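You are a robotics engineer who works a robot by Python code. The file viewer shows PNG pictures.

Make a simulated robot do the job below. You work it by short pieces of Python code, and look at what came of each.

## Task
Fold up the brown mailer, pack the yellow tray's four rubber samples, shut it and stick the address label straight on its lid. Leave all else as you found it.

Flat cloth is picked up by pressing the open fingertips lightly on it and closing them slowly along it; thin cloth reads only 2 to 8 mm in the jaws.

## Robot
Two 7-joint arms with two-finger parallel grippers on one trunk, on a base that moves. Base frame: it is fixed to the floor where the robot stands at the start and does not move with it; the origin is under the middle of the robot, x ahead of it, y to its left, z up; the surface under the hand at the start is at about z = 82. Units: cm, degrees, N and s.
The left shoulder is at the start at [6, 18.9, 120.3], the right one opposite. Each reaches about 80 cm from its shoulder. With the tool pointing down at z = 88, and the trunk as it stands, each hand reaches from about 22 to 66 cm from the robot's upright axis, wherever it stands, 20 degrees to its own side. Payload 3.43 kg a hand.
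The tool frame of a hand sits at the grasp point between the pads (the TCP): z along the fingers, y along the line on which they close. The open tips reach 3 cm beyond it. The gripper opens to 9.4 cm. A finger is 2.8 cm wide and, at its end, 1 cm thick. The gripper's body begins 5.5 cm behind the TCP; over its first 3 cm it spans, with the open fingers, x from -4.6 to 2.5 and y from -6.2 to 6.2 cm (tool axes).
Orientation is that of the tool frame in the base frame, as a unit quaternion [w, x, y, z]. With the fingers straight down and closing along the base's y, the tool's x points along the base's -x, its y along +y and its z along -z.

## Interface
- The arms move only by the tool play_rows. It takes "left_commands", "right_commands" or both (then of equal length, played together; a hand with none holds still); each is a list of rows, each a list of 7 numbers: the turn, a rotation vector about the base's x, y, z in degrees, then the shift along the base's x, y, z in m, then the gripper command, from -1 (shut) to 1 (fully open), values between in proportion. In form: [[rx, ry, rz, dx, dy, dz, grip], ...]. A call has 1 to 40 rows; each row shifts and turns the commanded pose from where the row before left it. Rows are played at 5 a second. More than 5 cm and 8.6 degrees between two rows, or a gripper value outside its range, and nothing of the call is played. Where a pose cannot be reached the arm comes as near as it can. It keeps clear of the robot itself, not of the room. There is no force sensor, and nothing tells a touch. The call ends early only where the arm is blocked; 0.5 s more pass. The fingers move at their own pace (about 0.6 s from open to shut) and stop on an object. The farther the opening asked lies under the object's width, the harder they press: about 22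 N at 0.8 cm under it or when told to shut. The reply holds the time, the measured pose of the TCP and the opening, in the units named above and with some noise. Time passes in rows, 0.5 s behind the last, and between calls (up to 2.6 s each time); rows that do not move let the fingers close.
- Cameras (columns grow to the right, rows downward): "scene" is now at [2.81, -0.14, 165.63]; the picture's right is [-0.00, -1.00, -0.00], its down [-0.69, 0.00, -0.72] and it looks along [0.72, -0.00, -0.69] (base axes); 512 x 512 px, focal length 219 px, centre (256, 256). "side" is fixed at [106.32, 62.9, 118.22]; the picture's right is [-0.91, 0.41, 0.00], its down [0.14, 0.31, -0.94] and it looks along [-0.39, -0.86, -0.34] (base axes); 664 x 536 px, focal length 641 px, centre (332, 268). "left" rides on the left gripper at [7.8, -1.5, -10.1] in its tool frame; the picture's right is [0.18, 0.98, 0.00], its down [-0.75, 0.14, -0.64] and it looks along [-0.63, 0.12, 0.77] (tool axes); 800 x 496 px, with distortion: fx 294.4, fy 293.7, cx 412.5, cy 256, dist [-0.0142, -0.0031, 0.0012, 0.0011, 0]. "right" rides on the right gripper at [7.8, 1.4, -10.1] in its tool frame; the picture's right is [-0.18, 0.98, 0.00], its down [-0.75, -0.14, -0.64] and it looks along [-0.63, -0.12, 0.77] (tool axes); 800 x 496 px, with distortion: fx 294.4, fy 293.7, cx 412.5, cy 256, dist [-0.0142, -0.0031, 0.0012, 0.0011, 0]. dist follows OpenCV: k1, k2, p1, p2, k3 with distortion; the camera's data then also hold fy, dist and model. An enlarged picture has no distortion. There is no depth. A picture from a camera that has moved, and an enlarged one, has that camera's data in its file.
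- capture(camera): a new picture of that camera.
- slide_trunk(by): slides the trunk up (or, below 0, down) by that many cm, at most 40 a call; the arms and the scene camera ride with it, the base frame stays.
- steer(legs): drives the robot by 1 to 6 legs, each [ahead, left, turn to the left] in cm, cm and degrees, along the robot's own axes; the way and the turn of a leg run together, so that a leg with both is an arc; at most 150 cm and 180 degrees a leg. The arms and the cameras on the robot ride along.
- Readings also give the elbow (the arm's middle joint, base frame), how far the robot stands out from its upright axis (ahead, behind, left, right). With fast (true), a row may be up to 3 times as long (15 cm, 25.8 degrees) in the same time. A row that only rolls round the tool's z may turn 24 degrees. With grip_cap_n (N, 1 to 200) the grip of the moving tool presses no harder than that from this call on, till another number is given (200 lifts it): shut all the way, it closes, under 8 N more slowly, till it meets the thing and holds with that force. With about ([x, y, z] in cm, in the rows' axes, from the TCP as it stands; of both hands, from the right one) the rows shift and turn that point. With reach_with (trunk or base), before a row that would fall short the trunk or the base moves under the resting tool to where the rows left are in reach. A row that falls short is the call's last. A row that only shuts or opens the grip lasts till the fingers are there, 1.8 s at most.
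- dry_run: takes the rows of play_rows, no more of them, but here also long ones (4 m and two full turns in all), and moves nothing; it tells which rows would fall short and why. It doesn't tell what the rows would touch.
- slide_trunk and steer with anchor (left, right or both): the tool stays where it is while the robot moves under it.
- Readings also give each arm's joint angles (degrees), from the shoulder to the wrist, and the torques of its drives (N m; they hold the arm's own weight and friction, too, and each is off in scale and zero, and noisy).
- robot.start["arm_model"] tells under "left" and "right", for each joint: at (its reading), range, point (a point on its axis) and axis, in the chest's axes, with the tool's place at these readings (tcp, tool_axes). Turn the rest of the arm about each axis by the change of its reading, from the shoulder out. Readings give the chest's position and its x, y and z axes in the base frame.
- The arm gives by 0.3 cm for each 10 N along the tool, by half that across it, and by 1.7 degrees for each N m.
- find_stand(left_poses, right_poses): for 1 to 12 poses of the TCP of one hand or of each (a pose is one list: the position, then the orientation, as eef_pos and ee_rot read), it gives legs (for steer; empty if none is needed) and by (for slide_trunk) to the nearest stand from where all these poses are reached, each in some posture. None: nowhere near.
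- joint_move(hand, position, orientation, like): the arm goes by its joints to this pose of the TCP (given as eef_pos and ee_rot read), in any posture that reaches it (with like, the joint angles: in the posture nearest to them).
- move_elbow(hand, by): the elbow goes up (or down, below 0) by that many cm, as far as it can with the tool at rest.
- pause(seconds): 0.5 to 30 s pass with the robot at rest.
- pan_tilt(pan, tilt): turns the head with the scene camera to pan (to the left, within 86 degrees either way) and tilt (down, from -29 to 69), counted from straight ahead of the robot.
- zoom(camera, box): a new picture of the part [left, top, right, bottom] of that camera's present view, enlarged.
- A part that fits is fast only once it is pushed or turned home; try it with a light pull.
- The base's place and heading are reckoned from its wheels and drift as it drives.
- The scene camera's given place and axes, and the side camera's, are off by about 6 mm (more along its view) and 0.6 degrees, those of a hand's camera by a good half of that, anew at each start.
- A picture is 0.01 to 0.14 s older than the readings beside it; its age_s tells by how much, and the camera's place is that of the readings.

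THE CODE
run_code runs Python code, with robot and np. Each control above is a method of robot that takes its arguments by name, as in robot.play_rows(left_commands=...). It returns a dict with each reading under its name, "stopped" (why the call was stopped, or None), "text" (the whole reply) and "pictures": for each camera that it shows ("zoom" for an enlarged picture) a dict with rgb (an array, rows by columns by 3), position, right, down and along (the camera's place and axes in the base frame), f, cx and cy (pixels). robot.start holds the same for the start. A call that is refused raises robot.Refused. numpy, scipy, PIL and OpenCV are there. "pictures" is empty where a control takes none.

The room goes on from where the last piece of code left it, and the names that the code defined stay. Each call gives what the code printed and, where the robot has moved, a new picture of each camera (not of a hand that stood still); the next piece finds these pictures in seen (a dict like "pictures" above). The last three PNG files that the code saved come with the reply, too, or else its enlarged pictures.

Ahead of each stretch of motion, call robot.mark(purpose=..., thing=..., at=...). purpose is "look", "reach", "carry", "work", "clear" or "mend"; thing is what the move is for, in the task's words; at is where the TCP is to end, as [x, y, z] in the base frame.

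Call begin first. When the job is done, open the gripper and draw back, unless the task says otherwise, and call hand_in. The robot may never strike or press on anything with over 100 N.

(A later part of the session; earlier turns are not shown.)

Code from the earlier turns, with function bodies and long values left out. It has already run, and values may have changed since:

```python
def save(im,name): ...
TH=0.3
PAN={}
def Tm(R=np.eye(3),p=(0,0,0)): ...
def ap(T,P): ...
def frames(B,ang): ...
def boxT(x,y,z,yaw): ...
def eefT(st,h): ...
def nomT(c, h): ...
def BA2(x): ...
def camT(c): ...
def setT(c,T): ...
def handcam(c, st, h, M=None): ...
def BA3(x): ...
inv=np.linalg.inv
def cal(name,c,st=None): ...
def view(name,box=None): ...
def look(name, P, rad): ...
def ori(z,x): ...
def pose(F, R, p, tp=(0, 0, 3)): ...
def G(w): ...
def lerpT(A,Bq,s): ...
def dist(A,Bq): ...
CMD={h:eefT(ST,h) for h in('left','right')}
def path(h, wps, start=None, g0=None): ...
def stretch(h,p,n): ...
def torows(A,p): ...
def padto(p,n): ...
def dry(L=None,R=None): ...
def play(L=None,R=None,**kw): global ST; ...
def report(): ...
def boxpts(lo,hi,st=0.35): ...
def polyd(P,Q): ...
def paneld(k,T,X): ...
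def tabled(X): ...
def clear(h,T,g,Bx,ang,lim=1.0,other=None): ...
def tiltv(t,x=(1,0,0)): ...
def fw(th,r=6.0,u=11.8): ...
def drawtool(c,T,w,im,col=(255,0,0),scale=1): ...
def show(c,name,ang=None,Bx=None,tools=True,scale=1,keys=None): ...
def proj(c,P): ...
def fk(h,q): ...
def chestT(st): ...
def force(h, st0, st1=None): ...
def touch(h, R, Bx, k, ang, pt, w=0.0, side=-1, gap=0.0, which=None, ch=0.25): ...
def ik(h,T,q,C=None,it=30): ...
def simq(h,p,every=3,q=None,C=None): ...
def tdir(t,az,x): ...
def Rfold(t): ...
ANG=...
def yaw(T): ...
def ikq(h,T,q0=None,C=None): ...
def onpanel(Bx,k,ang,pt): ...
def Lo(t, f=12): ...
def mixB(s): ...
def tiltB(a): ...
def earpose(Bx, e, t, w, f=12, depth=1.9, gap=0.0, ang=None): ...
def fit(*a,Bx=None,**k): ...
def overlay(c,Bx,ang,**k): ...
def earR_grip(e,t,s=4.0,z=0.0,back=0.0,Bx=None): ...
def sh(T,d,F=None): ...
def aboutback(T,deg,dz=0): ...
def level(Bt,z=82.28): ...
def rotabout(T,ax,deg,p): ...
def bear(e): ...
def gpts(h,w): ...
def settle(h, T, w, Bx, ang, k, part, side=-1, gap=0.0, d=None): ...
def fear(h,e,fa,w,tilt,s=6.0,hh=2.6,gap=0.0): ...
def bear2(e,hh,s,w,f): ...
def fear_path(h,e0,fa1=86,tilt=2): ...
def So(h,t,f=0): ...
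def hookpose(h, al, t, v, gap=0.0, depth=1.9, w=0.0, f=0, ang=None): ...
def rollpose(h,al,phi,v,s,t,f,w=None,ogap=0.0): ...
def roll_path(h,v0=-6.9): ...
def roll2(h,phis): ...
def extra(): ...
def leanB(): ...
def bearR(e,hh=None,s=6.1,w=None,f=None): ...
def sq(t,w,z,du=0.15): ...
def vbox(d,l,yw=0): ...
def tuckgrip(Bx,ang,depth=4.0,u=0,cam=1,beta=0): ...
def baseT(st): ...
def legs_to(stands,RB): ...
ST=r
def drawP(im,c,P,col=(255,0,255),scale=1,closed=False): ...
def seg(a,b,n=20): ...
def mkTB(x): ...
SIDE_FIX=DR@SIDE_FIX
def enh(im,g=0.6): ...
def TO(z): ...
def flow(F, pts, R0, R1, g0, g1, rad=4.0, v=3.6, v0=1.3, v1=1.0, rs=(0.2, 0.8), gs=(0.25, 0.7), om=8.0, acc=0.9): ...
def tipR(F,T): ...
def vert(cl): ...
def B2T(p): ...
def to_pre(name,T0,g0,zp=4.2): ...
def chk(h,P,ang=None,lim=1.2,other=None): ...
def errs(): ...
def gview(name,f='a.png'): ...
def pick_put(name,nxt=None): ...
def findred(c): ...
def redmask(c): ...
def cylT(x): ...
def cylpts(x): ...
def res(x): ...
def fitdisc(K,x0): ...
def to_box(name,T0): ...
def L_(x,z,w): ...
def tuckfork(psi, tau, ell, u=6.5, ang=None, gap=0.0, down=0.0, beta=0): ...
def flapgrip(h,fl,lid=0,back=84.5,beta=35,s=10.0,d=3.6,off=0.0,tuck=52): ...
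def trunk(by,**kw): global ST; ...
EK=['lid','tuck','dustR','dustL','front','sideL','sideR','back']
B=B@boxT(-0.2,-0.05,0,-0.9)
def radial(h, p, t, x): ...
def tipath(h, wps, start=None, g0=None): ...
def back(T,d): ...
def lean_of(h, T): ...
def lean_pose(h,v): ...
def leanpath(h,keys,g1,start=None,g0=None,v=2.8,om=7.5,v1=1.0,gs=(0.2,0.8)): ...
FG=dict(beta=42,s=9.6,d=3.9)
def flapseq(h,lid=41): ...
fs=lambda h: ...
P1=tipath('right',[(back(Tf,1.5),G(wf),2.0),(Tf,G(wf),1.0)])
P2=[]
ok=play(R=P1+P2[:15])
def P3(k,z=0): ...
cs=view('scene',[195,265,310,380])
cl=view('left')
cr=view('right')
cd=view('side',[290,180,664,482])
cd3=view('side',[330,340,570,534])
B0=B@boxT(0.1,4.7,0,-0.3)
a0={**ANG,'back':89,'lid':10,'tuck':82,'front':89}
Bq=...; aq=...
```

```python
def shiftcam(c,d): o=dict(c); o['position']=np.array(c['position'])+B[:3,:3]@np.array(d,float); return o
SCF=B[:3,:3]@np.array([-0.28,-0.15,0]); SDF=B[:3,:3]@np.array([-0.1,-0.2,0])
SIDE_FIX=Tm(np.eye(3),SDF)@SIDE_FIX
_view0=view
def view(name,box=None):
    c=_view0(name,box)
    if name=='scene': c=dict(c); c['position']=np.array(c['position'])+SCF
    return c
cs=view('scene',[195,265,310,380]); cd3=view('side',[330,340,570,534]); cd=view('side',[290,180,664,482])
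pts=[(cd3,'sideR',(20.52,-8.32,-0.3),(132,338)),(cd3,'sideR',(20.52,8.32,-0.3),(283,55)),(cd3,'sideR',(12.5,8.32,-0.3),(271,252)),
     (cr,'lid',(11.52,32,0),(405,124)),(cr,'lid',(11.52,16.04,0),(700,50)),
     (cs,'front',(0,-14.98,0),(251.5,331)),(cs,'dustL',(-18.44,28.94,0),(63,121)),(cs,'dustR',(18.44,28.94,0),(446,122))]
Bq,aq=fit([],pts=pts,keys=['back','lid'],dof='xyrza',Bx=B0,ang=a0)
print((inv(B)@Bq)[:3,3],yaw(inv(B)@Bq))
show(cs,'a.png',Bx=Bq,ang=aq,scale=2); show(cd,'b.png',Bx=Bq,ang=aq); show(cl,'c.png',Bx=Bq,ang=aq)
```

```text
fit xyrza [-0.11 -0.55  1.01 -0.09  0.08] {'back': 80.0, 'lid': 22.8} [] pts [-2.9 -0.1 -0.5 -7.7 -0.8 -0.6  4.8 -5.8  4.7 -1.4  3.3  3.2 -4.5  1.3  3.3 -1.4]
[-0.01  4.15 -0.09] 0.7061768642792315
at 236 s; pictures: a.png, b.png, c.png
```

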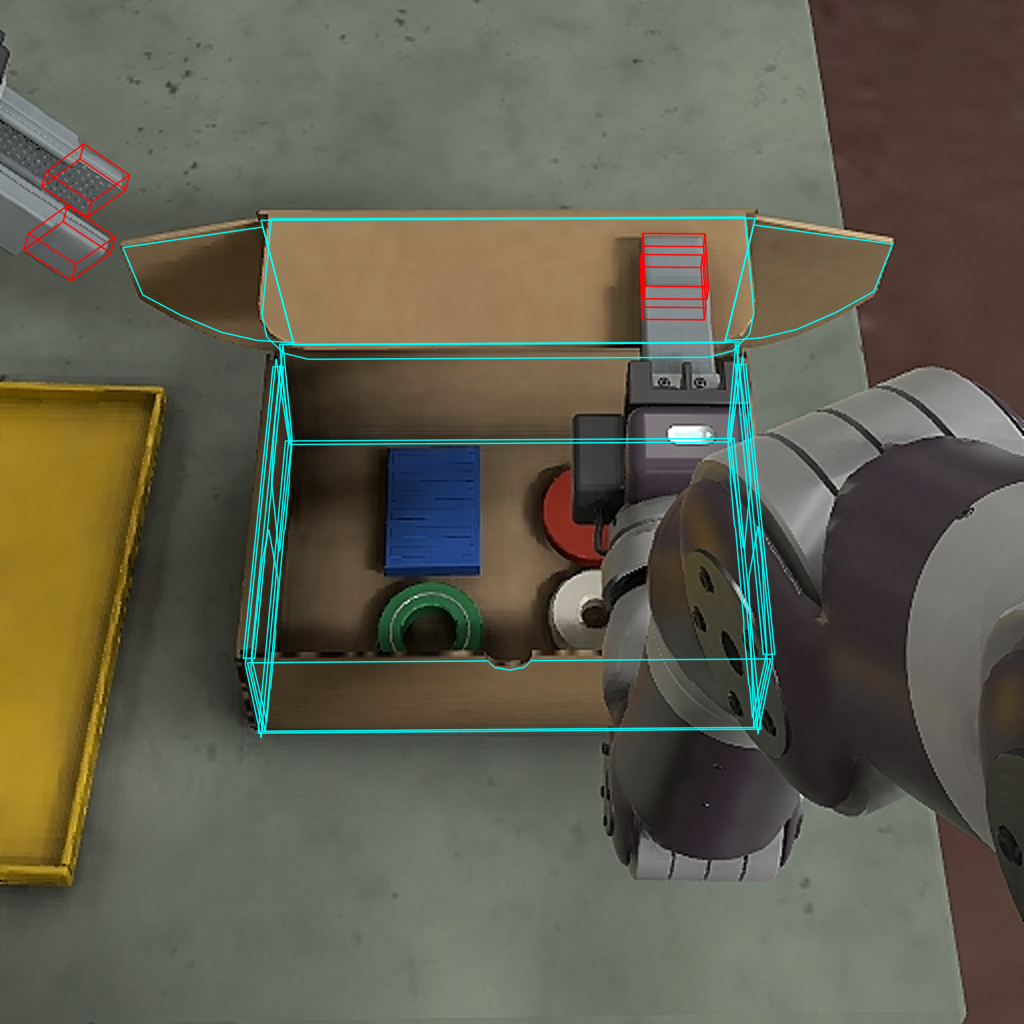

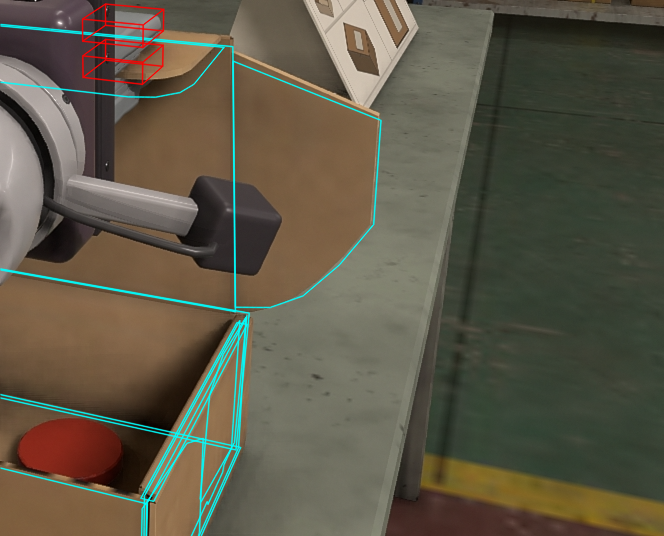

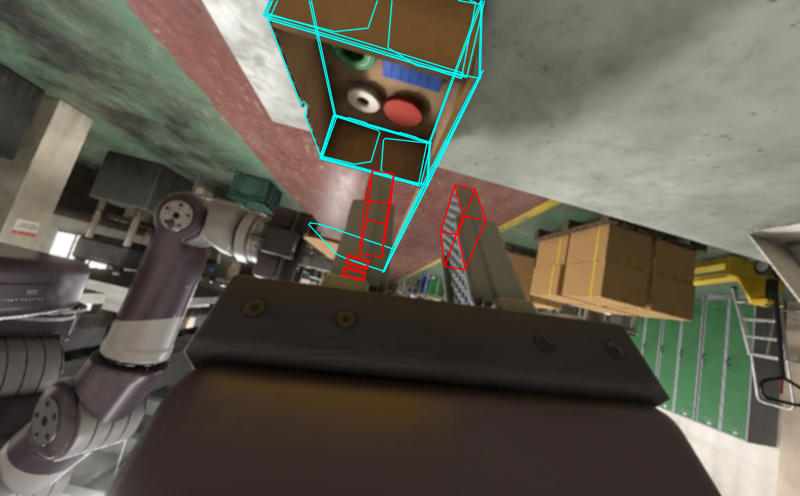

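```python
T0=CMD['right']; Cc=ap(inv(B)@T0,[0,0,3+2.6]); print(Cc)
def tk(d,dv,dz): return sh(rotabout(T0,(1,0,0),d,Cc),(0,dv,dz))
Q=[(tk(2,0,-0.45),-1),(tk(8,0.1,-0.55),-1),(tk(13,0.2,-0.6),-1),(tk(14,0.2,-0.6),-1),(tk(7,0.1,-0.5),-1),(tk(-1,0,-0.35),-1),(tk(-9,-0.2,-0.2),-1),(tk(-17,-0.7,-0.1),-1),(tk(-25,-1.5,-0.05),-1),(tk(-32,-2.4,0),-1),(tk(-36,-3.2,0),-1),(tk(-38,-3.7,0),-1),(tk(-39,-3.5,0.1),G(1.2)),(tk(-40,-3.2,0.2),G(3.0))]
dry(R=Q)
robot.mark(purpose='work',thing='brown mailer: finish creasing the tuck flap and draw the box back',at=[float(x) for x in Q[-1][0][:3,3]])
play(R=Q[:4]); cdm=view('side'); crm=view('right')
play(R=Q[4:]); extra(); errs()
cs=view('scene',[195,265,310,380]); cl=view('left'); cr=view('right'); cd=view('side')
save(cdm['rgb'],'a.png'); save(cs['rgb'],'b.png')
```

```text
[ 7.5  10.27 23.33]
right 14 rows: every row is in reach
left tip(box) [-19.26  10.26  21.45] err [ 0.04 -0.11  0.04] 0.6 deg w 2.97 q [16.3, 102.6, -18.7, 28.8, -141.6, -88.1, 66.4] tau [0.86, -17.6, -11.67, -5.21, 1.09, -0.41, -0.09]
right tip(box) [ 7.39  8.02 22.4 ] err [ 0.03 -0.13  0.33] 0.9 deg w 0.77 q [-22.8, 72.6, 66.0, 32.0, 23.0, -97.9, -93.6] tau [-0.16, -8.95, -3.31, -1.24, -0.3, 0.81, 0.03]
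t 237.2 chest [128.58, 49.34, 133.54]
left tip(box) [-19.3   10.35  21.54] err [-0.01 -0.2   0.13] 0.6 deg w 2.97 q [16.3, 102.5, -18.7, 28.9, -141.6, -88.1, 66.3] tau [1.02, -17.31, -11.76, -4.84, 1.07, -0.4, -0.04]
right tip(box) [ 7.32  5.23 25.21] err [-0.02 -0.27  0.06] 0.5 deg w 3.03 q [-22.1, 17.0, 66.8, 79.7, 30.9, -37.1, -100.6] tau [-0.03, -10.85, -8.81, -3.88, -0.17, -1.06, 0.07]
t 239.7 chest [128.63, 49.2, 133.5]
left err(box) [-0.14  0.14  0.13] rot(box) [-0.37 -0.42 -0.09]
right err(box) [-0.2   0.19  0.06] rot(box) [ 0.26  0.04 -0.42]
at 240 s; pictures: scene, right, side, a.png, b.png
```

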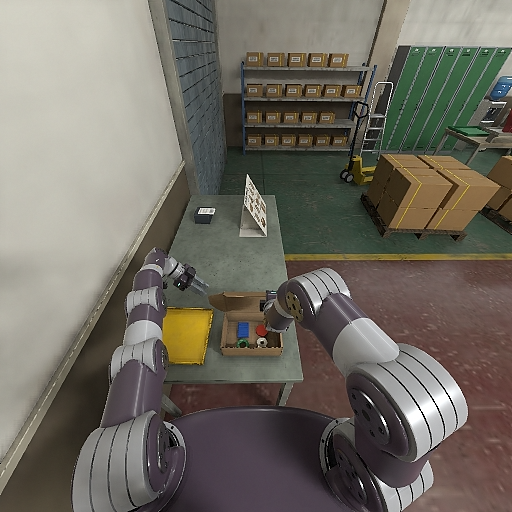

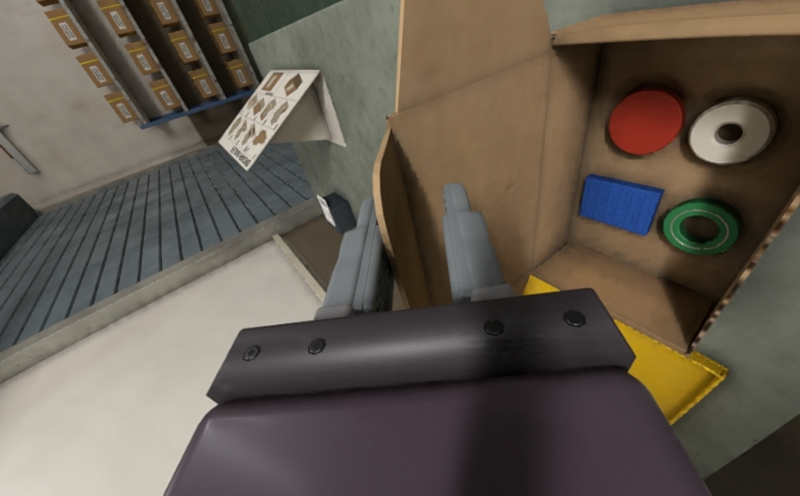

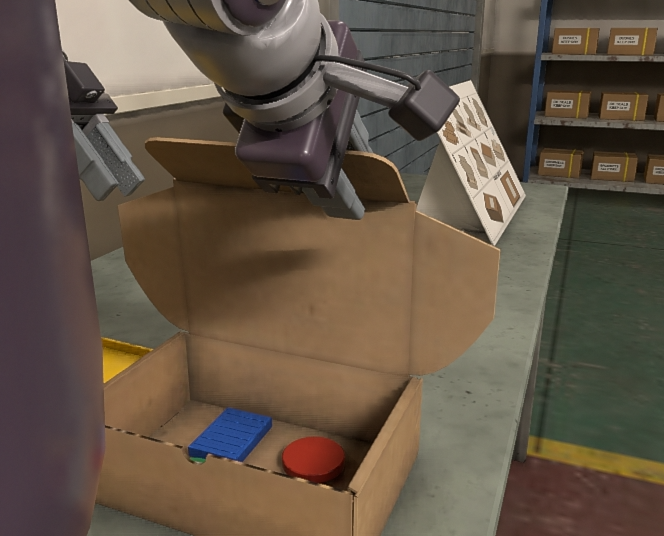

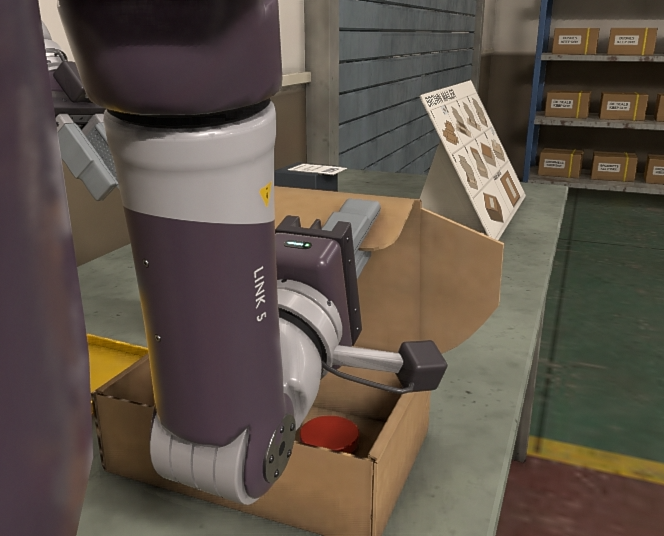

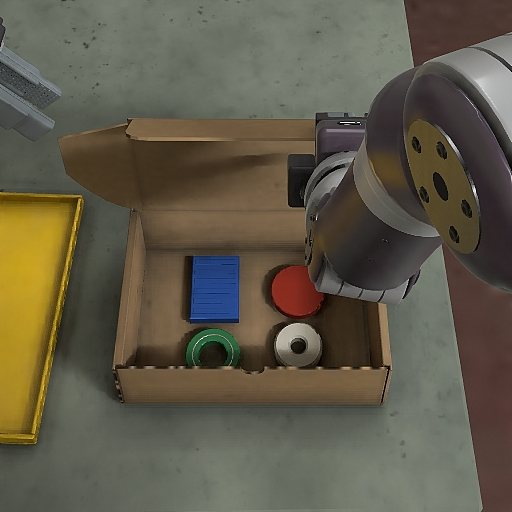

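```python
B0=B@boxT(0,0.8,0,0); a0={**ANG,'back':87,'lid':5,'tuck':48,'front':89}
Bq,aq=fit([cs,cd,cl,cr],keys=['back','lid','tuck'],dof='xyr',ekeys=EK,rads=(16,8,4),Bx=B0,ang=a0)
print((inv(B)@Bq)[:3,3],yaw(inv(B)@Bq))
show(cs,'a.png',Bx=Bq,ang=aq,scale=2); show(cd,'b.png',Bx=Bq,ang=aq); show(cr,'c.png',Bx=Bq,ang=aq)
```

```text
fit xyr [-0.04  0.03  0.83] {'back': 91.5, 'lid': -4.0, 'tuck': 48.0} [(9, 0.69), (13, 0.39), (7, 0.6), (2, 1.79)] pts 
[-0.04  0.83  0.  ] 0.8316943718765619
at 240 s; pictures: a.png, b.png, c.png
```

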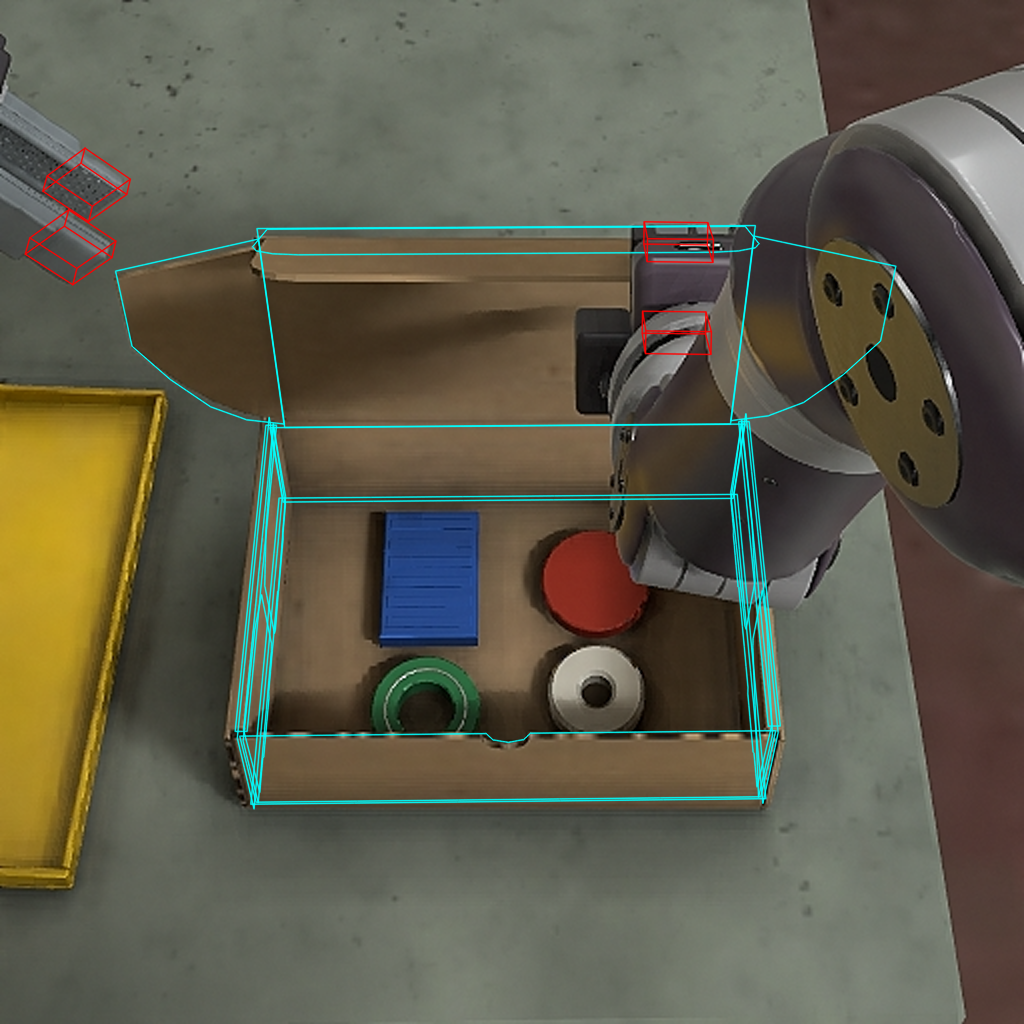

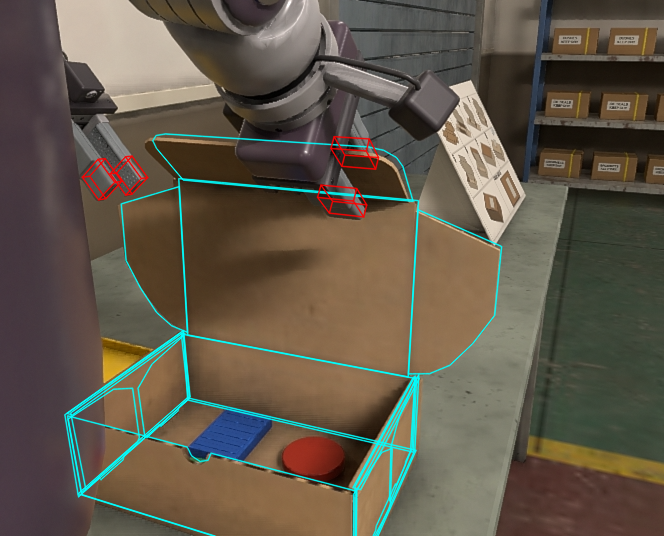

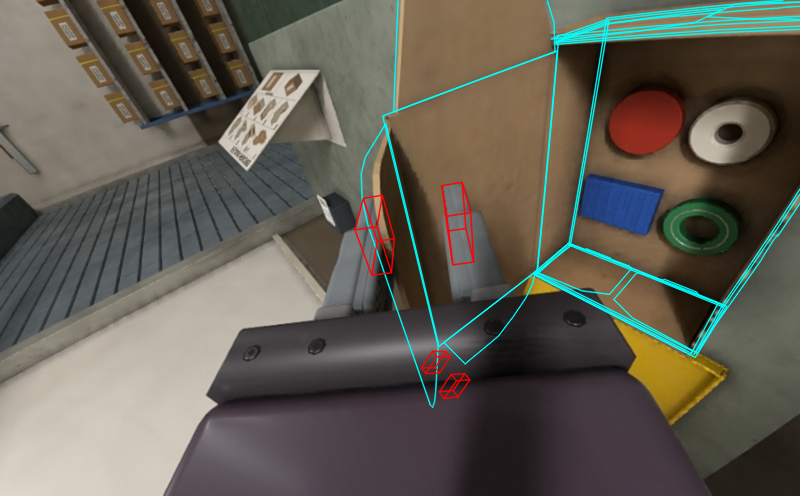

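```python
B=B@boxT(0,0.7,0,0.6); ANG.update(back=87.5,lid=1,tuck=53,front=88.5); A0=dict(ANG)
TR0,_=flapgrip('right',0,lid=1,back=87.5,off=5.6,**FG)
v=lean_of('right',CMD['right']); print(v)
RP=leanpath('right',[(10.5,v[1]+0.3,v[2]+0.35,v[3],v[4]*0.9,0),(15,v[1]+1.2,25.3,46,-2,0),(18.7,7.5,24,25,-28,0),TR0],G(3))
for ps in(48,54): chk('right',RP,ang={**ANG,'tuck':ps},lim=0.6)
dry(R=RP)
robot.mark(purpose='reach',thing='brown mailer: right dust flap',at=[float(x) for x in flapgrip('right',0,lid=1,back=87.5,**FG)[0][:3,3]])
play(R=RP); extra(); errs()
cs=view('scene',[185,260,320,395]); cl=view('left'); cr=view('right'); cd=view('side')
for nm,cams in(('scene',[cs]),('side',[cd]),('both',[cs,cd])):
    print(nm,end=' '); Bq,aq=fit(cams,keys=['back','tuck'],dof='xyr',ekeys=EK,rads=(12,6,3))
show(cd,'a.png'); show(cr,'b.png'); show(cl,'c.png')
```

```text
[ 7.55  4.26 25.15 49.9  12.75 -0.6 ]
  0 [ 9.4   4.42 25.43] ['f-/tuck -0.15']
  1 [11.85  4.76 25.48] ['f-/tuck -0.15']
  0 [ 9.4   4.42 25.43] ['f-/tuck -0.14']
  1 [11.85  4.76 25.48] ['f-/tuck 0.11']
right 12 rows: every row is in reach
left tip(box) [-19.17   9.97  21.49] err [-0.11 -0.26  0.08] 0.6 deg w 2.97 q [16.3, 102.5, -18.8, 29.1, -141.6, -88.0, 66.2] tau [0.71, -17.39, -11.65, -4.71, 1.08, -0.35, -0.04]
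right tip(box) [19.21  9.15 21.44] err [-0.23 -0.15 -0.04] 0.4 deg w 3.03 q [16.5, 81.0, -2.7, 51.1, -137.8, -71.4, 52.6] tau [-0.47, -18.7, -9.65, -4.78, 0.6, -0.54, 0.05]
t 243.3 chest [128.5, 49.13, 133.66]
left err(box) [-0.12  0.25  0.08] rot(box) [-0.37 -0.42 -0.09]
right err(box) [ 0.04  0.27 -0.04] rot(box) [ 0.32 -0.17  0.01]
scene fit xyr [-0.03  0.13 -1.06] {'back': 84.1, 'tuck': 53.0} [(35, 0.27)] pts 
side fit xyr [-0.02  0.23 -0.79] {'back': 84.2, 'tuck': 53.0} [(20, 0.25)] pts 
both fit xyr [-0.05  0.13 -1.06] {'back': 84.0, 'tuck': 53.0} [(35, 0.36), (21, 0.33)] pts
at 243 s; pictures: scene, right, side, a.png, b.png, c.png
```

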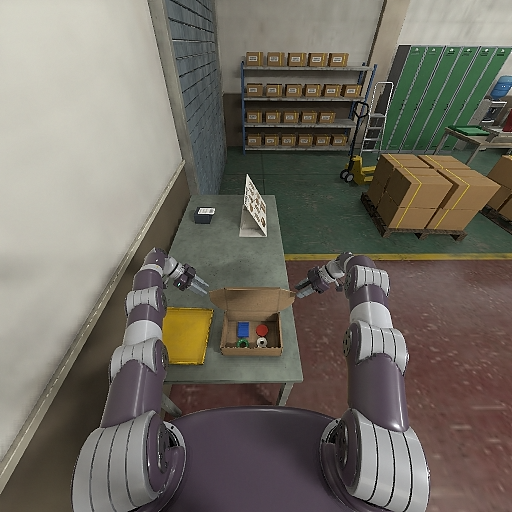

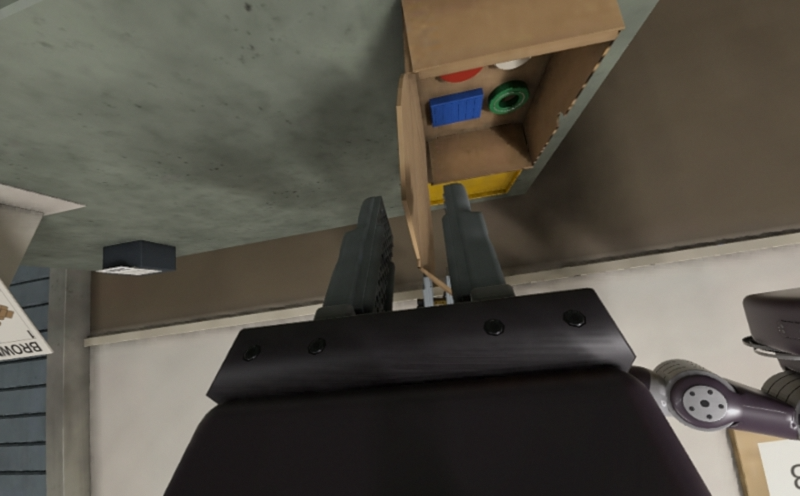

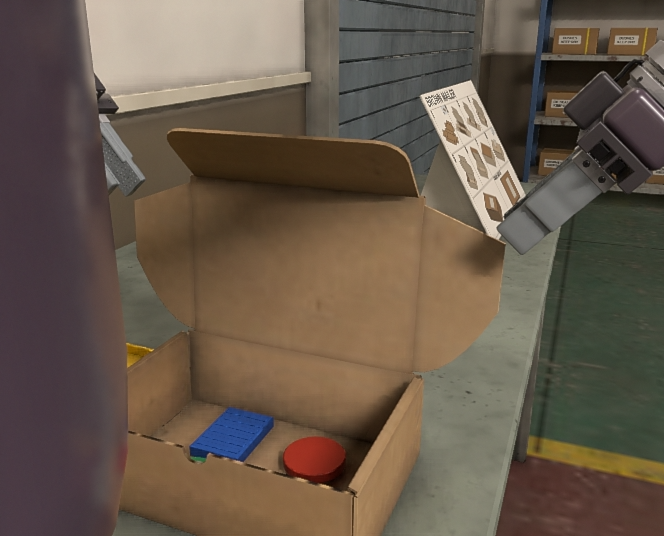

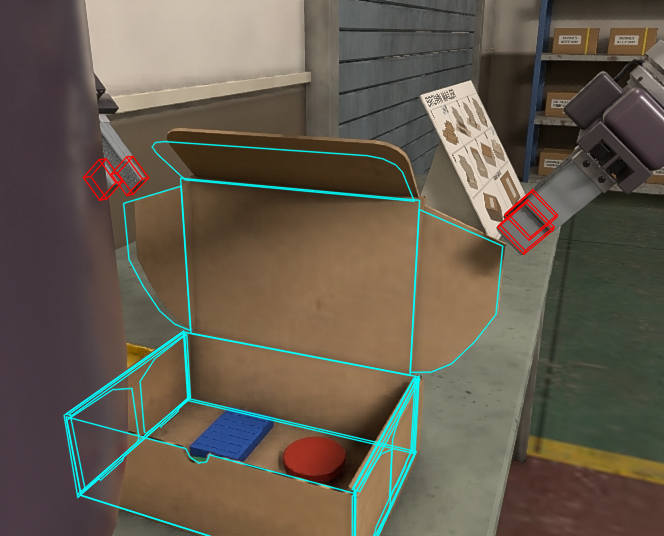

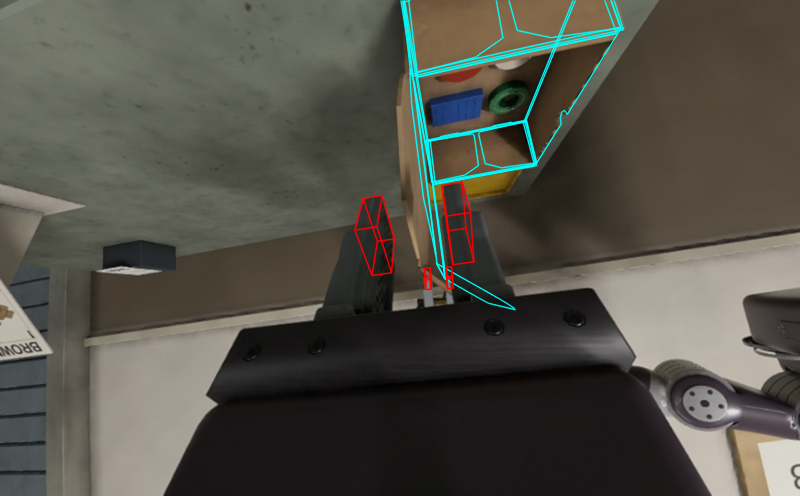

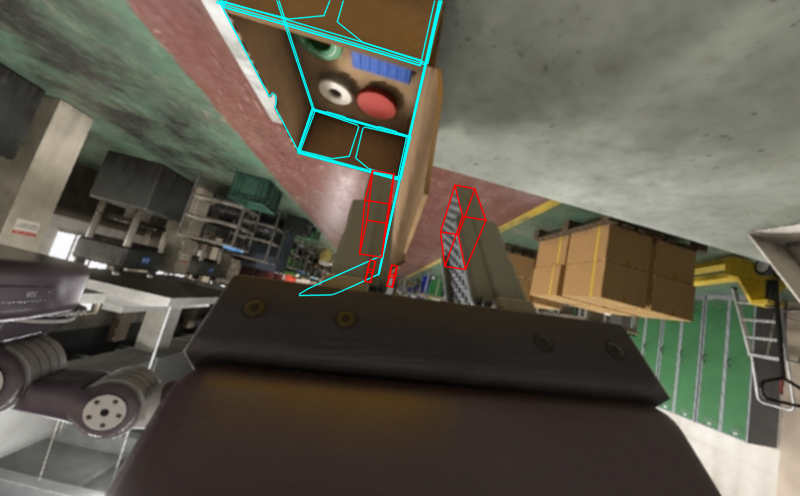

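```python
B=level(Bq); ANG.update(back=84.2,lid=0.9,tuck=44.5); A0=dict(ANG)
show(cd,'a.png'); show(cr,'b.png'); show(cl,'c.png')
SEQ=[(0,0.9,84.2),(5,0.9,84.2),(12,0.9,84.2),(25,0.9,84.2),(37,0.9,84.5),(50,1,85.5),(62,1,87),(74,1.5,88.5),(85,3,89),(95,5,89.5),(96,12,89.5),(96,22,89.5),(96,32,89.5),(96,43,89.5)]
def edgepts(k,step=0.15):
    P=P3(k); Q=np.concatenate([np.linspace(P[i],P[(i+1)%len(P)],int(np.linalg.norm(P[i]-P[(i+1)%len(P)])/step)+2) for i in range(len(P))]); return np.vstack([Q,Q-[0,0,TH]])
for fl,ld,bk in SEQ:
    T,a=flapgrip('right',fl,ld,bk,tuck=45,**FG); F=frames(B,a); X=ap(F['dustR'],edgepts('dustR'))
    print(fl,ld,bk,{k:round(float(paneld(k,F[k],X).min()),2) for k in('sideR','spR','inR')},[r for r in clear('right',T,G(0.7),B,a,1.5) if 'dust' not in r],ap(inv(B)@T,[0,0,3]))
```

```text
0 0.9 84.2 {'sideR': 0.61, 'spR': 0.9, 'inR': 0.91} [] [15.42  9.77 17.26]
5 0.9 84.2 {'sideR': 0.56, 'spR': 0.84, 'inR': 0.89} [] [15.41  9.43 17.29]
12 0.9 84.2 {'sideR': 0.48, 'spR': 0.73, 'inR': 0.82} [] [15.33  8.96 17.33]
25 0.9 84.2 {'sideR': 0.4, 'spR': 0.5, 'inR': 0.67} [] [15.05  8.13 17.4 ]
37 0.9 84.5 {'sideR': 0.41, 'spR': 0.34, 'inR': 0.51} [] [14.63  7.34 17.45]
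50 1 85.5 {'sideR': 0.39, 'spR': 0.24, 'inR': 0.38} [] [14.03  6.38 17.47]
62 1 87 {'sideR': 0.45, 'spR': 0.19, 'inR': 0.33} [] [13.35  5.46 17.44]
74 1.5 88.5 {'sideR': 0.55, 'spR': 0.19, 'inR': 0.26} [] [12.59  4.61 17.33]
85 3 89 {'sideR': 0.68, 'spR': 0.26, 'inR': 0.25} [] [11.86  4.07 17.19]
95 5 89.5 {'sideR': 0.7, 'spR': 0.31, 'inR': 0.25} [] [11.18  3.6  17.  ]
96 12 89.5 {'sideR': 0.7, 'spR': 0.31, 'inR': 0.22} [] [11.11  2.51 16.37]
96 22 89.5 {'sideR': 0.7, 'spR': 0.3, 'inR': 0.19} [] [11.11  1.1  15.24]
96 32 89.5 {'sideR': 0.69, 'spR': 0.3, 'inR': 0.16} [] [11.11 -0.1  13.89]
96 43 89.5 {'sideR': 0.69, 'spR': 0.29, 'inR': 0.15} [] [11.11 -1.12 12.19]
at 243 s; pictures: a.png, b.png, c.png
```

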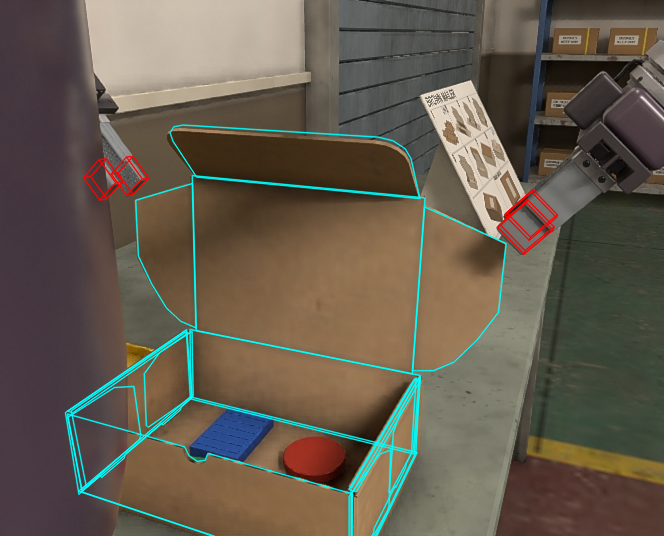

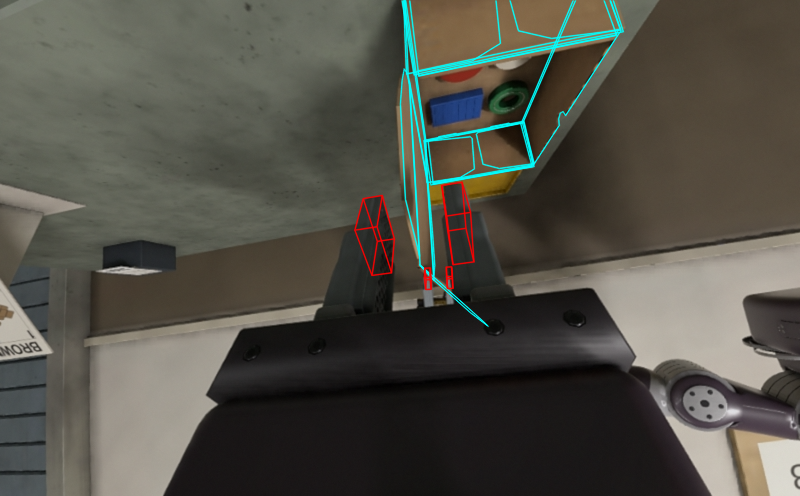

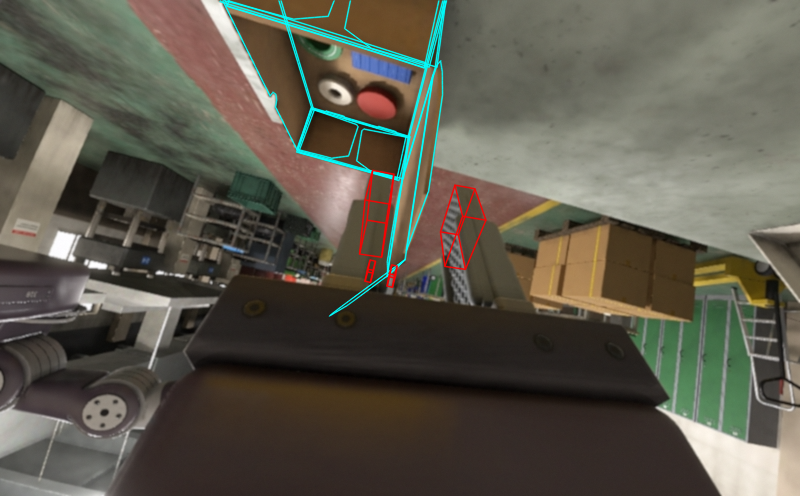

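```python
for h in CMD: CMD[h]=lerpT(CMD[h],eefT(ST,h),0.8)
PP={}
for h in('left','right'):
    g=lambda fl,ld,bk,off=0,dz=0: sh(flapgrip(h,fl,ld,bk,off=off,**FG)[0],(0,0,dz))
    p=[(g(*SEQ[0],off=o),G(w)) for o,w in((4.6,3),(2.9,3),(1.3,2.8),(0.3,2.2),(0,1.3))]+[(g(*SEQ[0]),-1)]
    ks=np.array(SEQ[:10]); 
    for fl in(3,8,14,21,28,35,42,49,56,62,68,73,78,83,88,92,95):
        p.append((g(fl,np.interp(fl,ks[:,0],ks[:,1]),np.interp(fl,ks[:,0],ks[:,2]),dz=-0.1*fl/95),-1))
    PP[h]=p
print(robot.dry_run(left_commands=torows(CMD['left'],PP['left']+[(flapgrip('left',*s,**FG)[0],-1) for s in SEQ[10:]]),right_commands=torows(CMD['right'],PP['right']+[(flapgrip('right',*s,**FG)[0],-1) for s in SEQ[10:]]))['text'])
robot.mark(purpose='reach',thing='brown mailer: both dust flaps',at=[float(x) for x in PP['right'][5][0][:3,3]])
ok=play(L=PP['left'][:6],R=PP['right'][:6]); extra()
if ok and all(0.15<ST[h+'_gripper_width']<1.1 for h in CMD):
    robot.mark(purpose='work',thing='brown mailer: fold both dust flaps in',at=[float(x) for x in PP['right'][-1][0][:3,3]])
    play(L=PP['left'][6:],R=PP['right'][6:]); extra(); errs(); ANG.update(dustL=95,dustR=95,lid=5,back=89.5)
cs=view('scene',[195,265,310,380]); cl=view('left'); cr=view('right'); cd=view('side')
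show(cd,'a.png'); show(cr,'b.png'); show(cl,'c.png')
```

```text
every row is in reach
left tip(box) [-15.32   9.72  17.18] err [-0.04  0.1  -0.08] 0.3 deg w 0.66 q [12.4, 108.2, -16.0, 21.1, -140.6, -84.8, 67.9] tau [1.13, -17.03, -11.21, -5.0, 1.04, -0.23, -0.11]
right tip(box) [15.36  9.81 17.28] err [ 0.   -0.08  0.02] 0.3 deg w 0.69 q [12.6, 91.4, -4.3, 39.9, -137.7, -73.1, 60.4] tau [0.17, -19.35, -10.3, -5.71, 0.59, -0.53, 0.03]
t 245.7 chest [128.35, 49.15, 133.55]
left tip(box) [-11.06   3.25  17.11] err [0.18 0.3  0.23] 0.4 deg w 0.66 q [-15.7, 37.0, 57.4, 79.0, 21.5, -40.2, -3.1] tau [0.13, -10.29, -8.24, -2.24, 0.07, -0.46, -0.11]
right tip(box) [11.11  3.29 16.92] err [0.28 0.14 0.03] 0.3 deg w 0.69 q [-18.1, 40.5, 50.7, 84.5, 26.0, -42.5, -2.1] tau [-1.21, -11.5, -7.32, -2.87, -0.25, -0.51, 0.05]
t 249.7 chest [128.7, 49.4, 134.12]
left err(box) [ 0.12 -0.33  0.23] rot(box) [-0.32  0.18 -0.23]
right err(box) [-0.08 -0.3   0.03] rot(box) [-0.14 -0.08 -0.26]
at 250 s; pictures: scene, right, left, side, a.png, b.png, c.png
```

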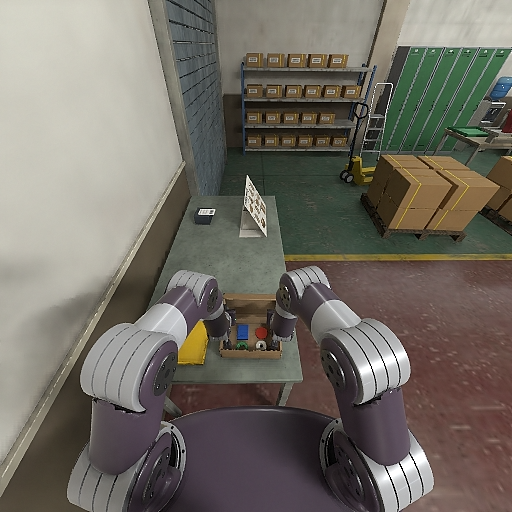

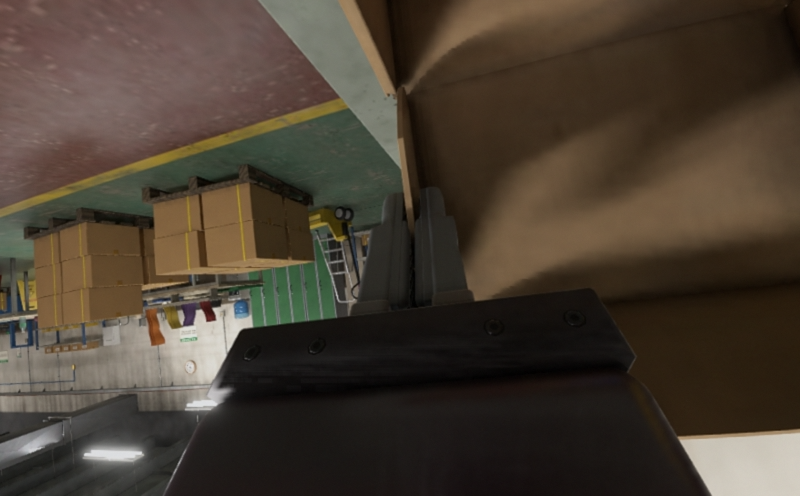

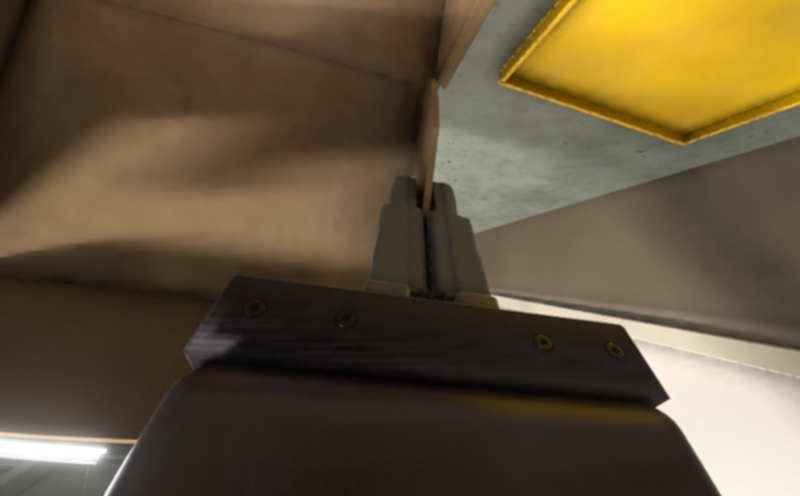

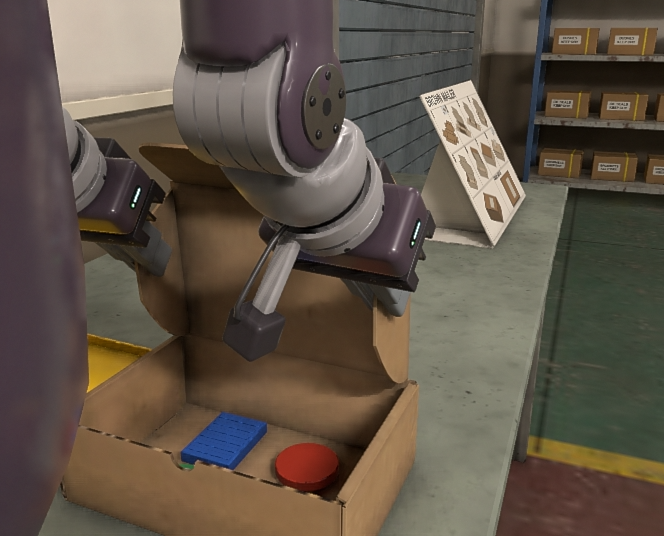

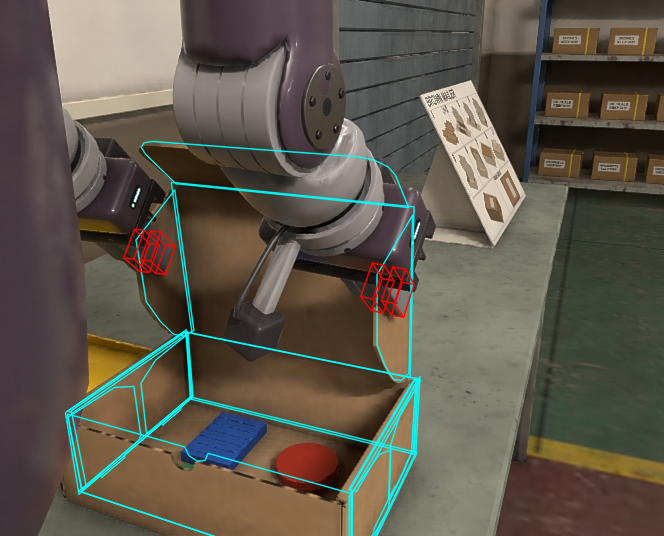

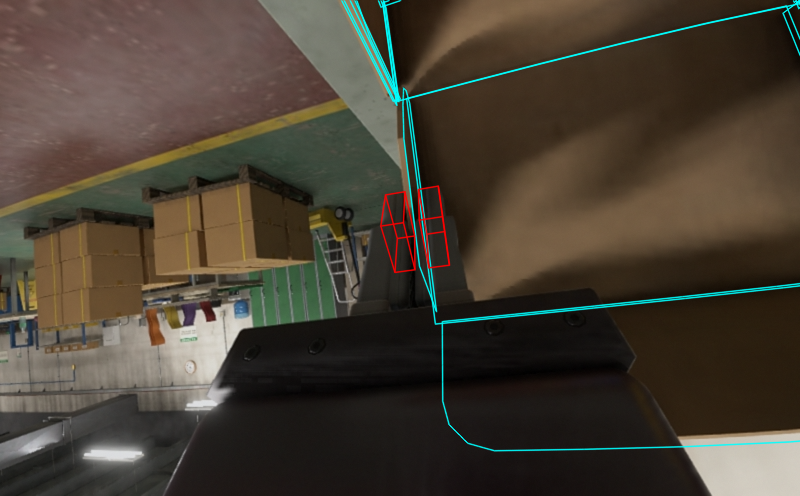

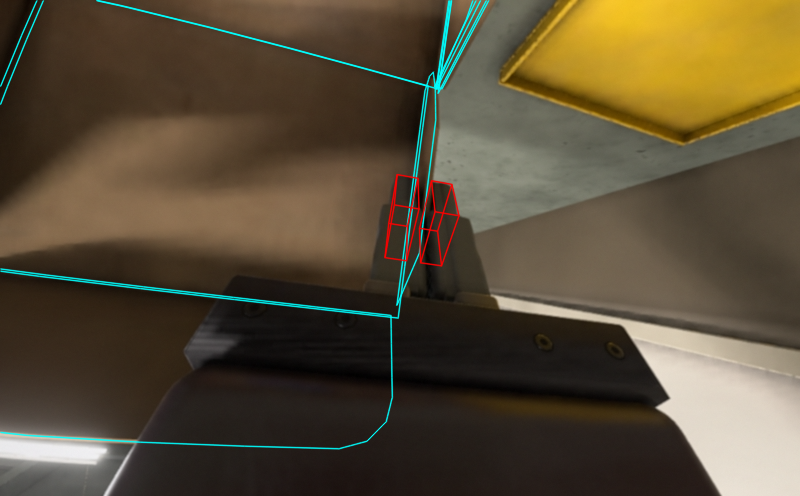

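```python
c1=view('right',[330,20,490,190]); c2=view('left',[360,10,520,180]); c3=view('side',[350,290,450,420])
save(enh(c1['rgb'],0.75),'a.png'); save(enh(c2['rgb'],0.75),'b.png'); save(c3['rgb'],'c.png')
B0=B@boxT(0,-1.2,0,0)
Bq,aq=fit([cs,cd],keys=[],dof='xyr',ekeys=['front','sideL','sideR'],rads=(12,6,3),Bx=B0)
print((inv(B)@Bq)[:3,3],yaw(inv(B)@Bq))
```

```text
fit xyr [-0.01  0.41  1.33] {} [(4, 0.6)] pts 
[-0.01 -0.79  0.  ] 1.3268013518661346
at 250 s; pictures: a.png, b.png, c.png
```

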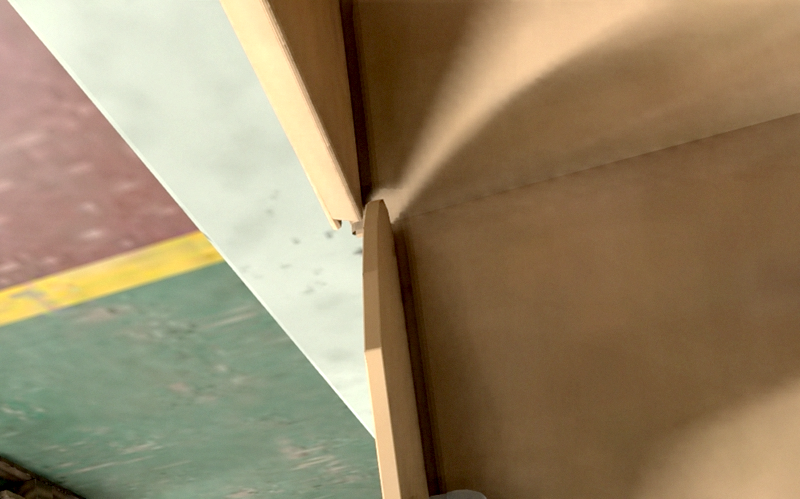

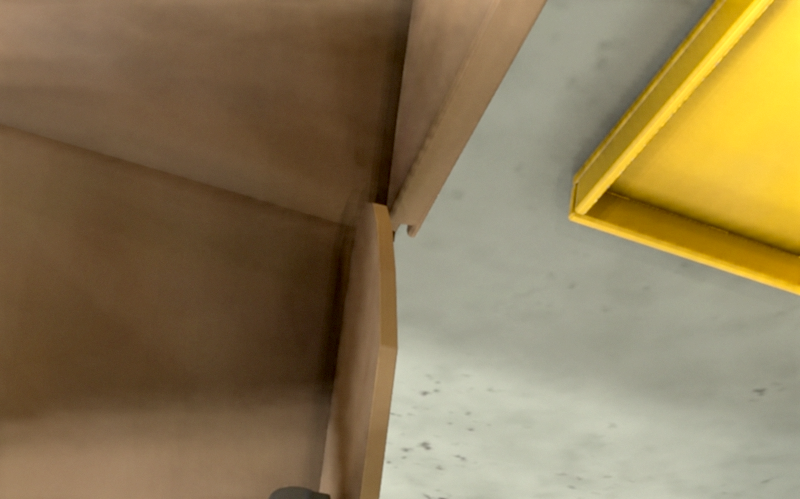

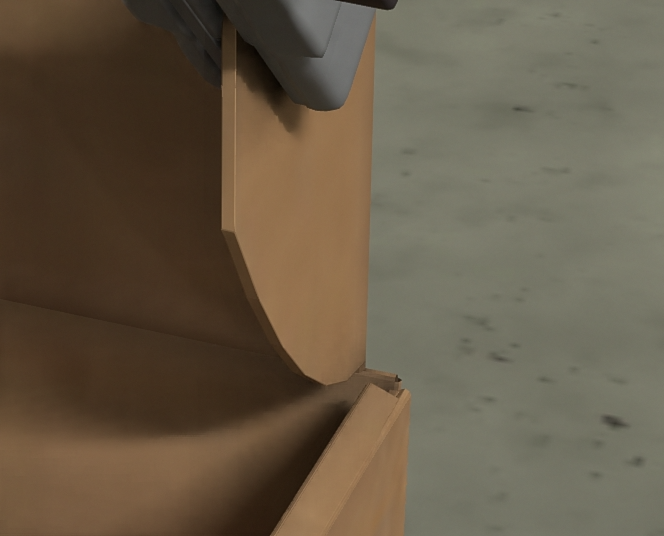

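```python
cd2=view('side',[40,380,440,536+0]) if False else cd
pts=[(c1,'dustR',(18.44,23.07,-0.3),(365,350)),(c1,'dustR',(18.44,23.07,0),(383,348)),(c3,'dustR',(18.44,23.07,-0.3),(235,232)),(c3,'dustR',(18.44,23.07,0),(223,230)),
     (c2,'dustL',(-18.44,23.07,-0.3),(397,347)),(c2,'dustL',(-18.44,23.07,0),(380,345)),
     (c1,'sideR',(20.52,8.32,-0.3),(333,229)),(c2,'sideL',(-20.52,8.32,-0.3),(415,237)),(c3,'sideR',(20.52,8.32,-0.3),(411,394)),
     (cd,'sideR',(20.52,-8.32,-0.3),(347,504)),(cd,'front',(0,-14.98,0),(186,469)),(c1,'back',(12.28,16.04,0),(355,234)),(c3,'back',(12.28,16.04,0),(398,382)),(cd,'dustL',(-18.44,23.07,0),(143,299))]
Bq,aq=fit([],pts=pts,keys=['back','lid','dustL','dustR'],dof='xyrz',Bx=B0,ang={**ANG,'back':86,'lid':8})
print((inv(B)@Bq)[:3,3],yaw(inv(B)@Bq))
show(cs,'a.png',Bx=Bq,ang=aq,scale=2); show(cd,'b.png',Bx=Bq,ang=aq); show(c1,'c.png',Bx=Bq,ang=aq)
```

```text
fit xyrz [-0.29  0.1  -1.71 -0.2 ] {'back': 82.8, 'lid': 9.9, 'dustL': 97.2, 'dustR': 93.8} [] pts [-0.8  1.   0.7 -0.7  1.9 -1.4 -1.1 -3.   1.9 -0.9 -0.5 -2.7  4.2 -2.3  0.2  0.8 -2.5 -6.3 -7.   2.3 -3.4 -0.5 -3.9 -4.5  8.4  0.2  4.5  0. ]
[-0.29 -1.1  -0.2 ] -1.711920465219423
at 250 s; pictures: a.png, b.png, c.png
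```

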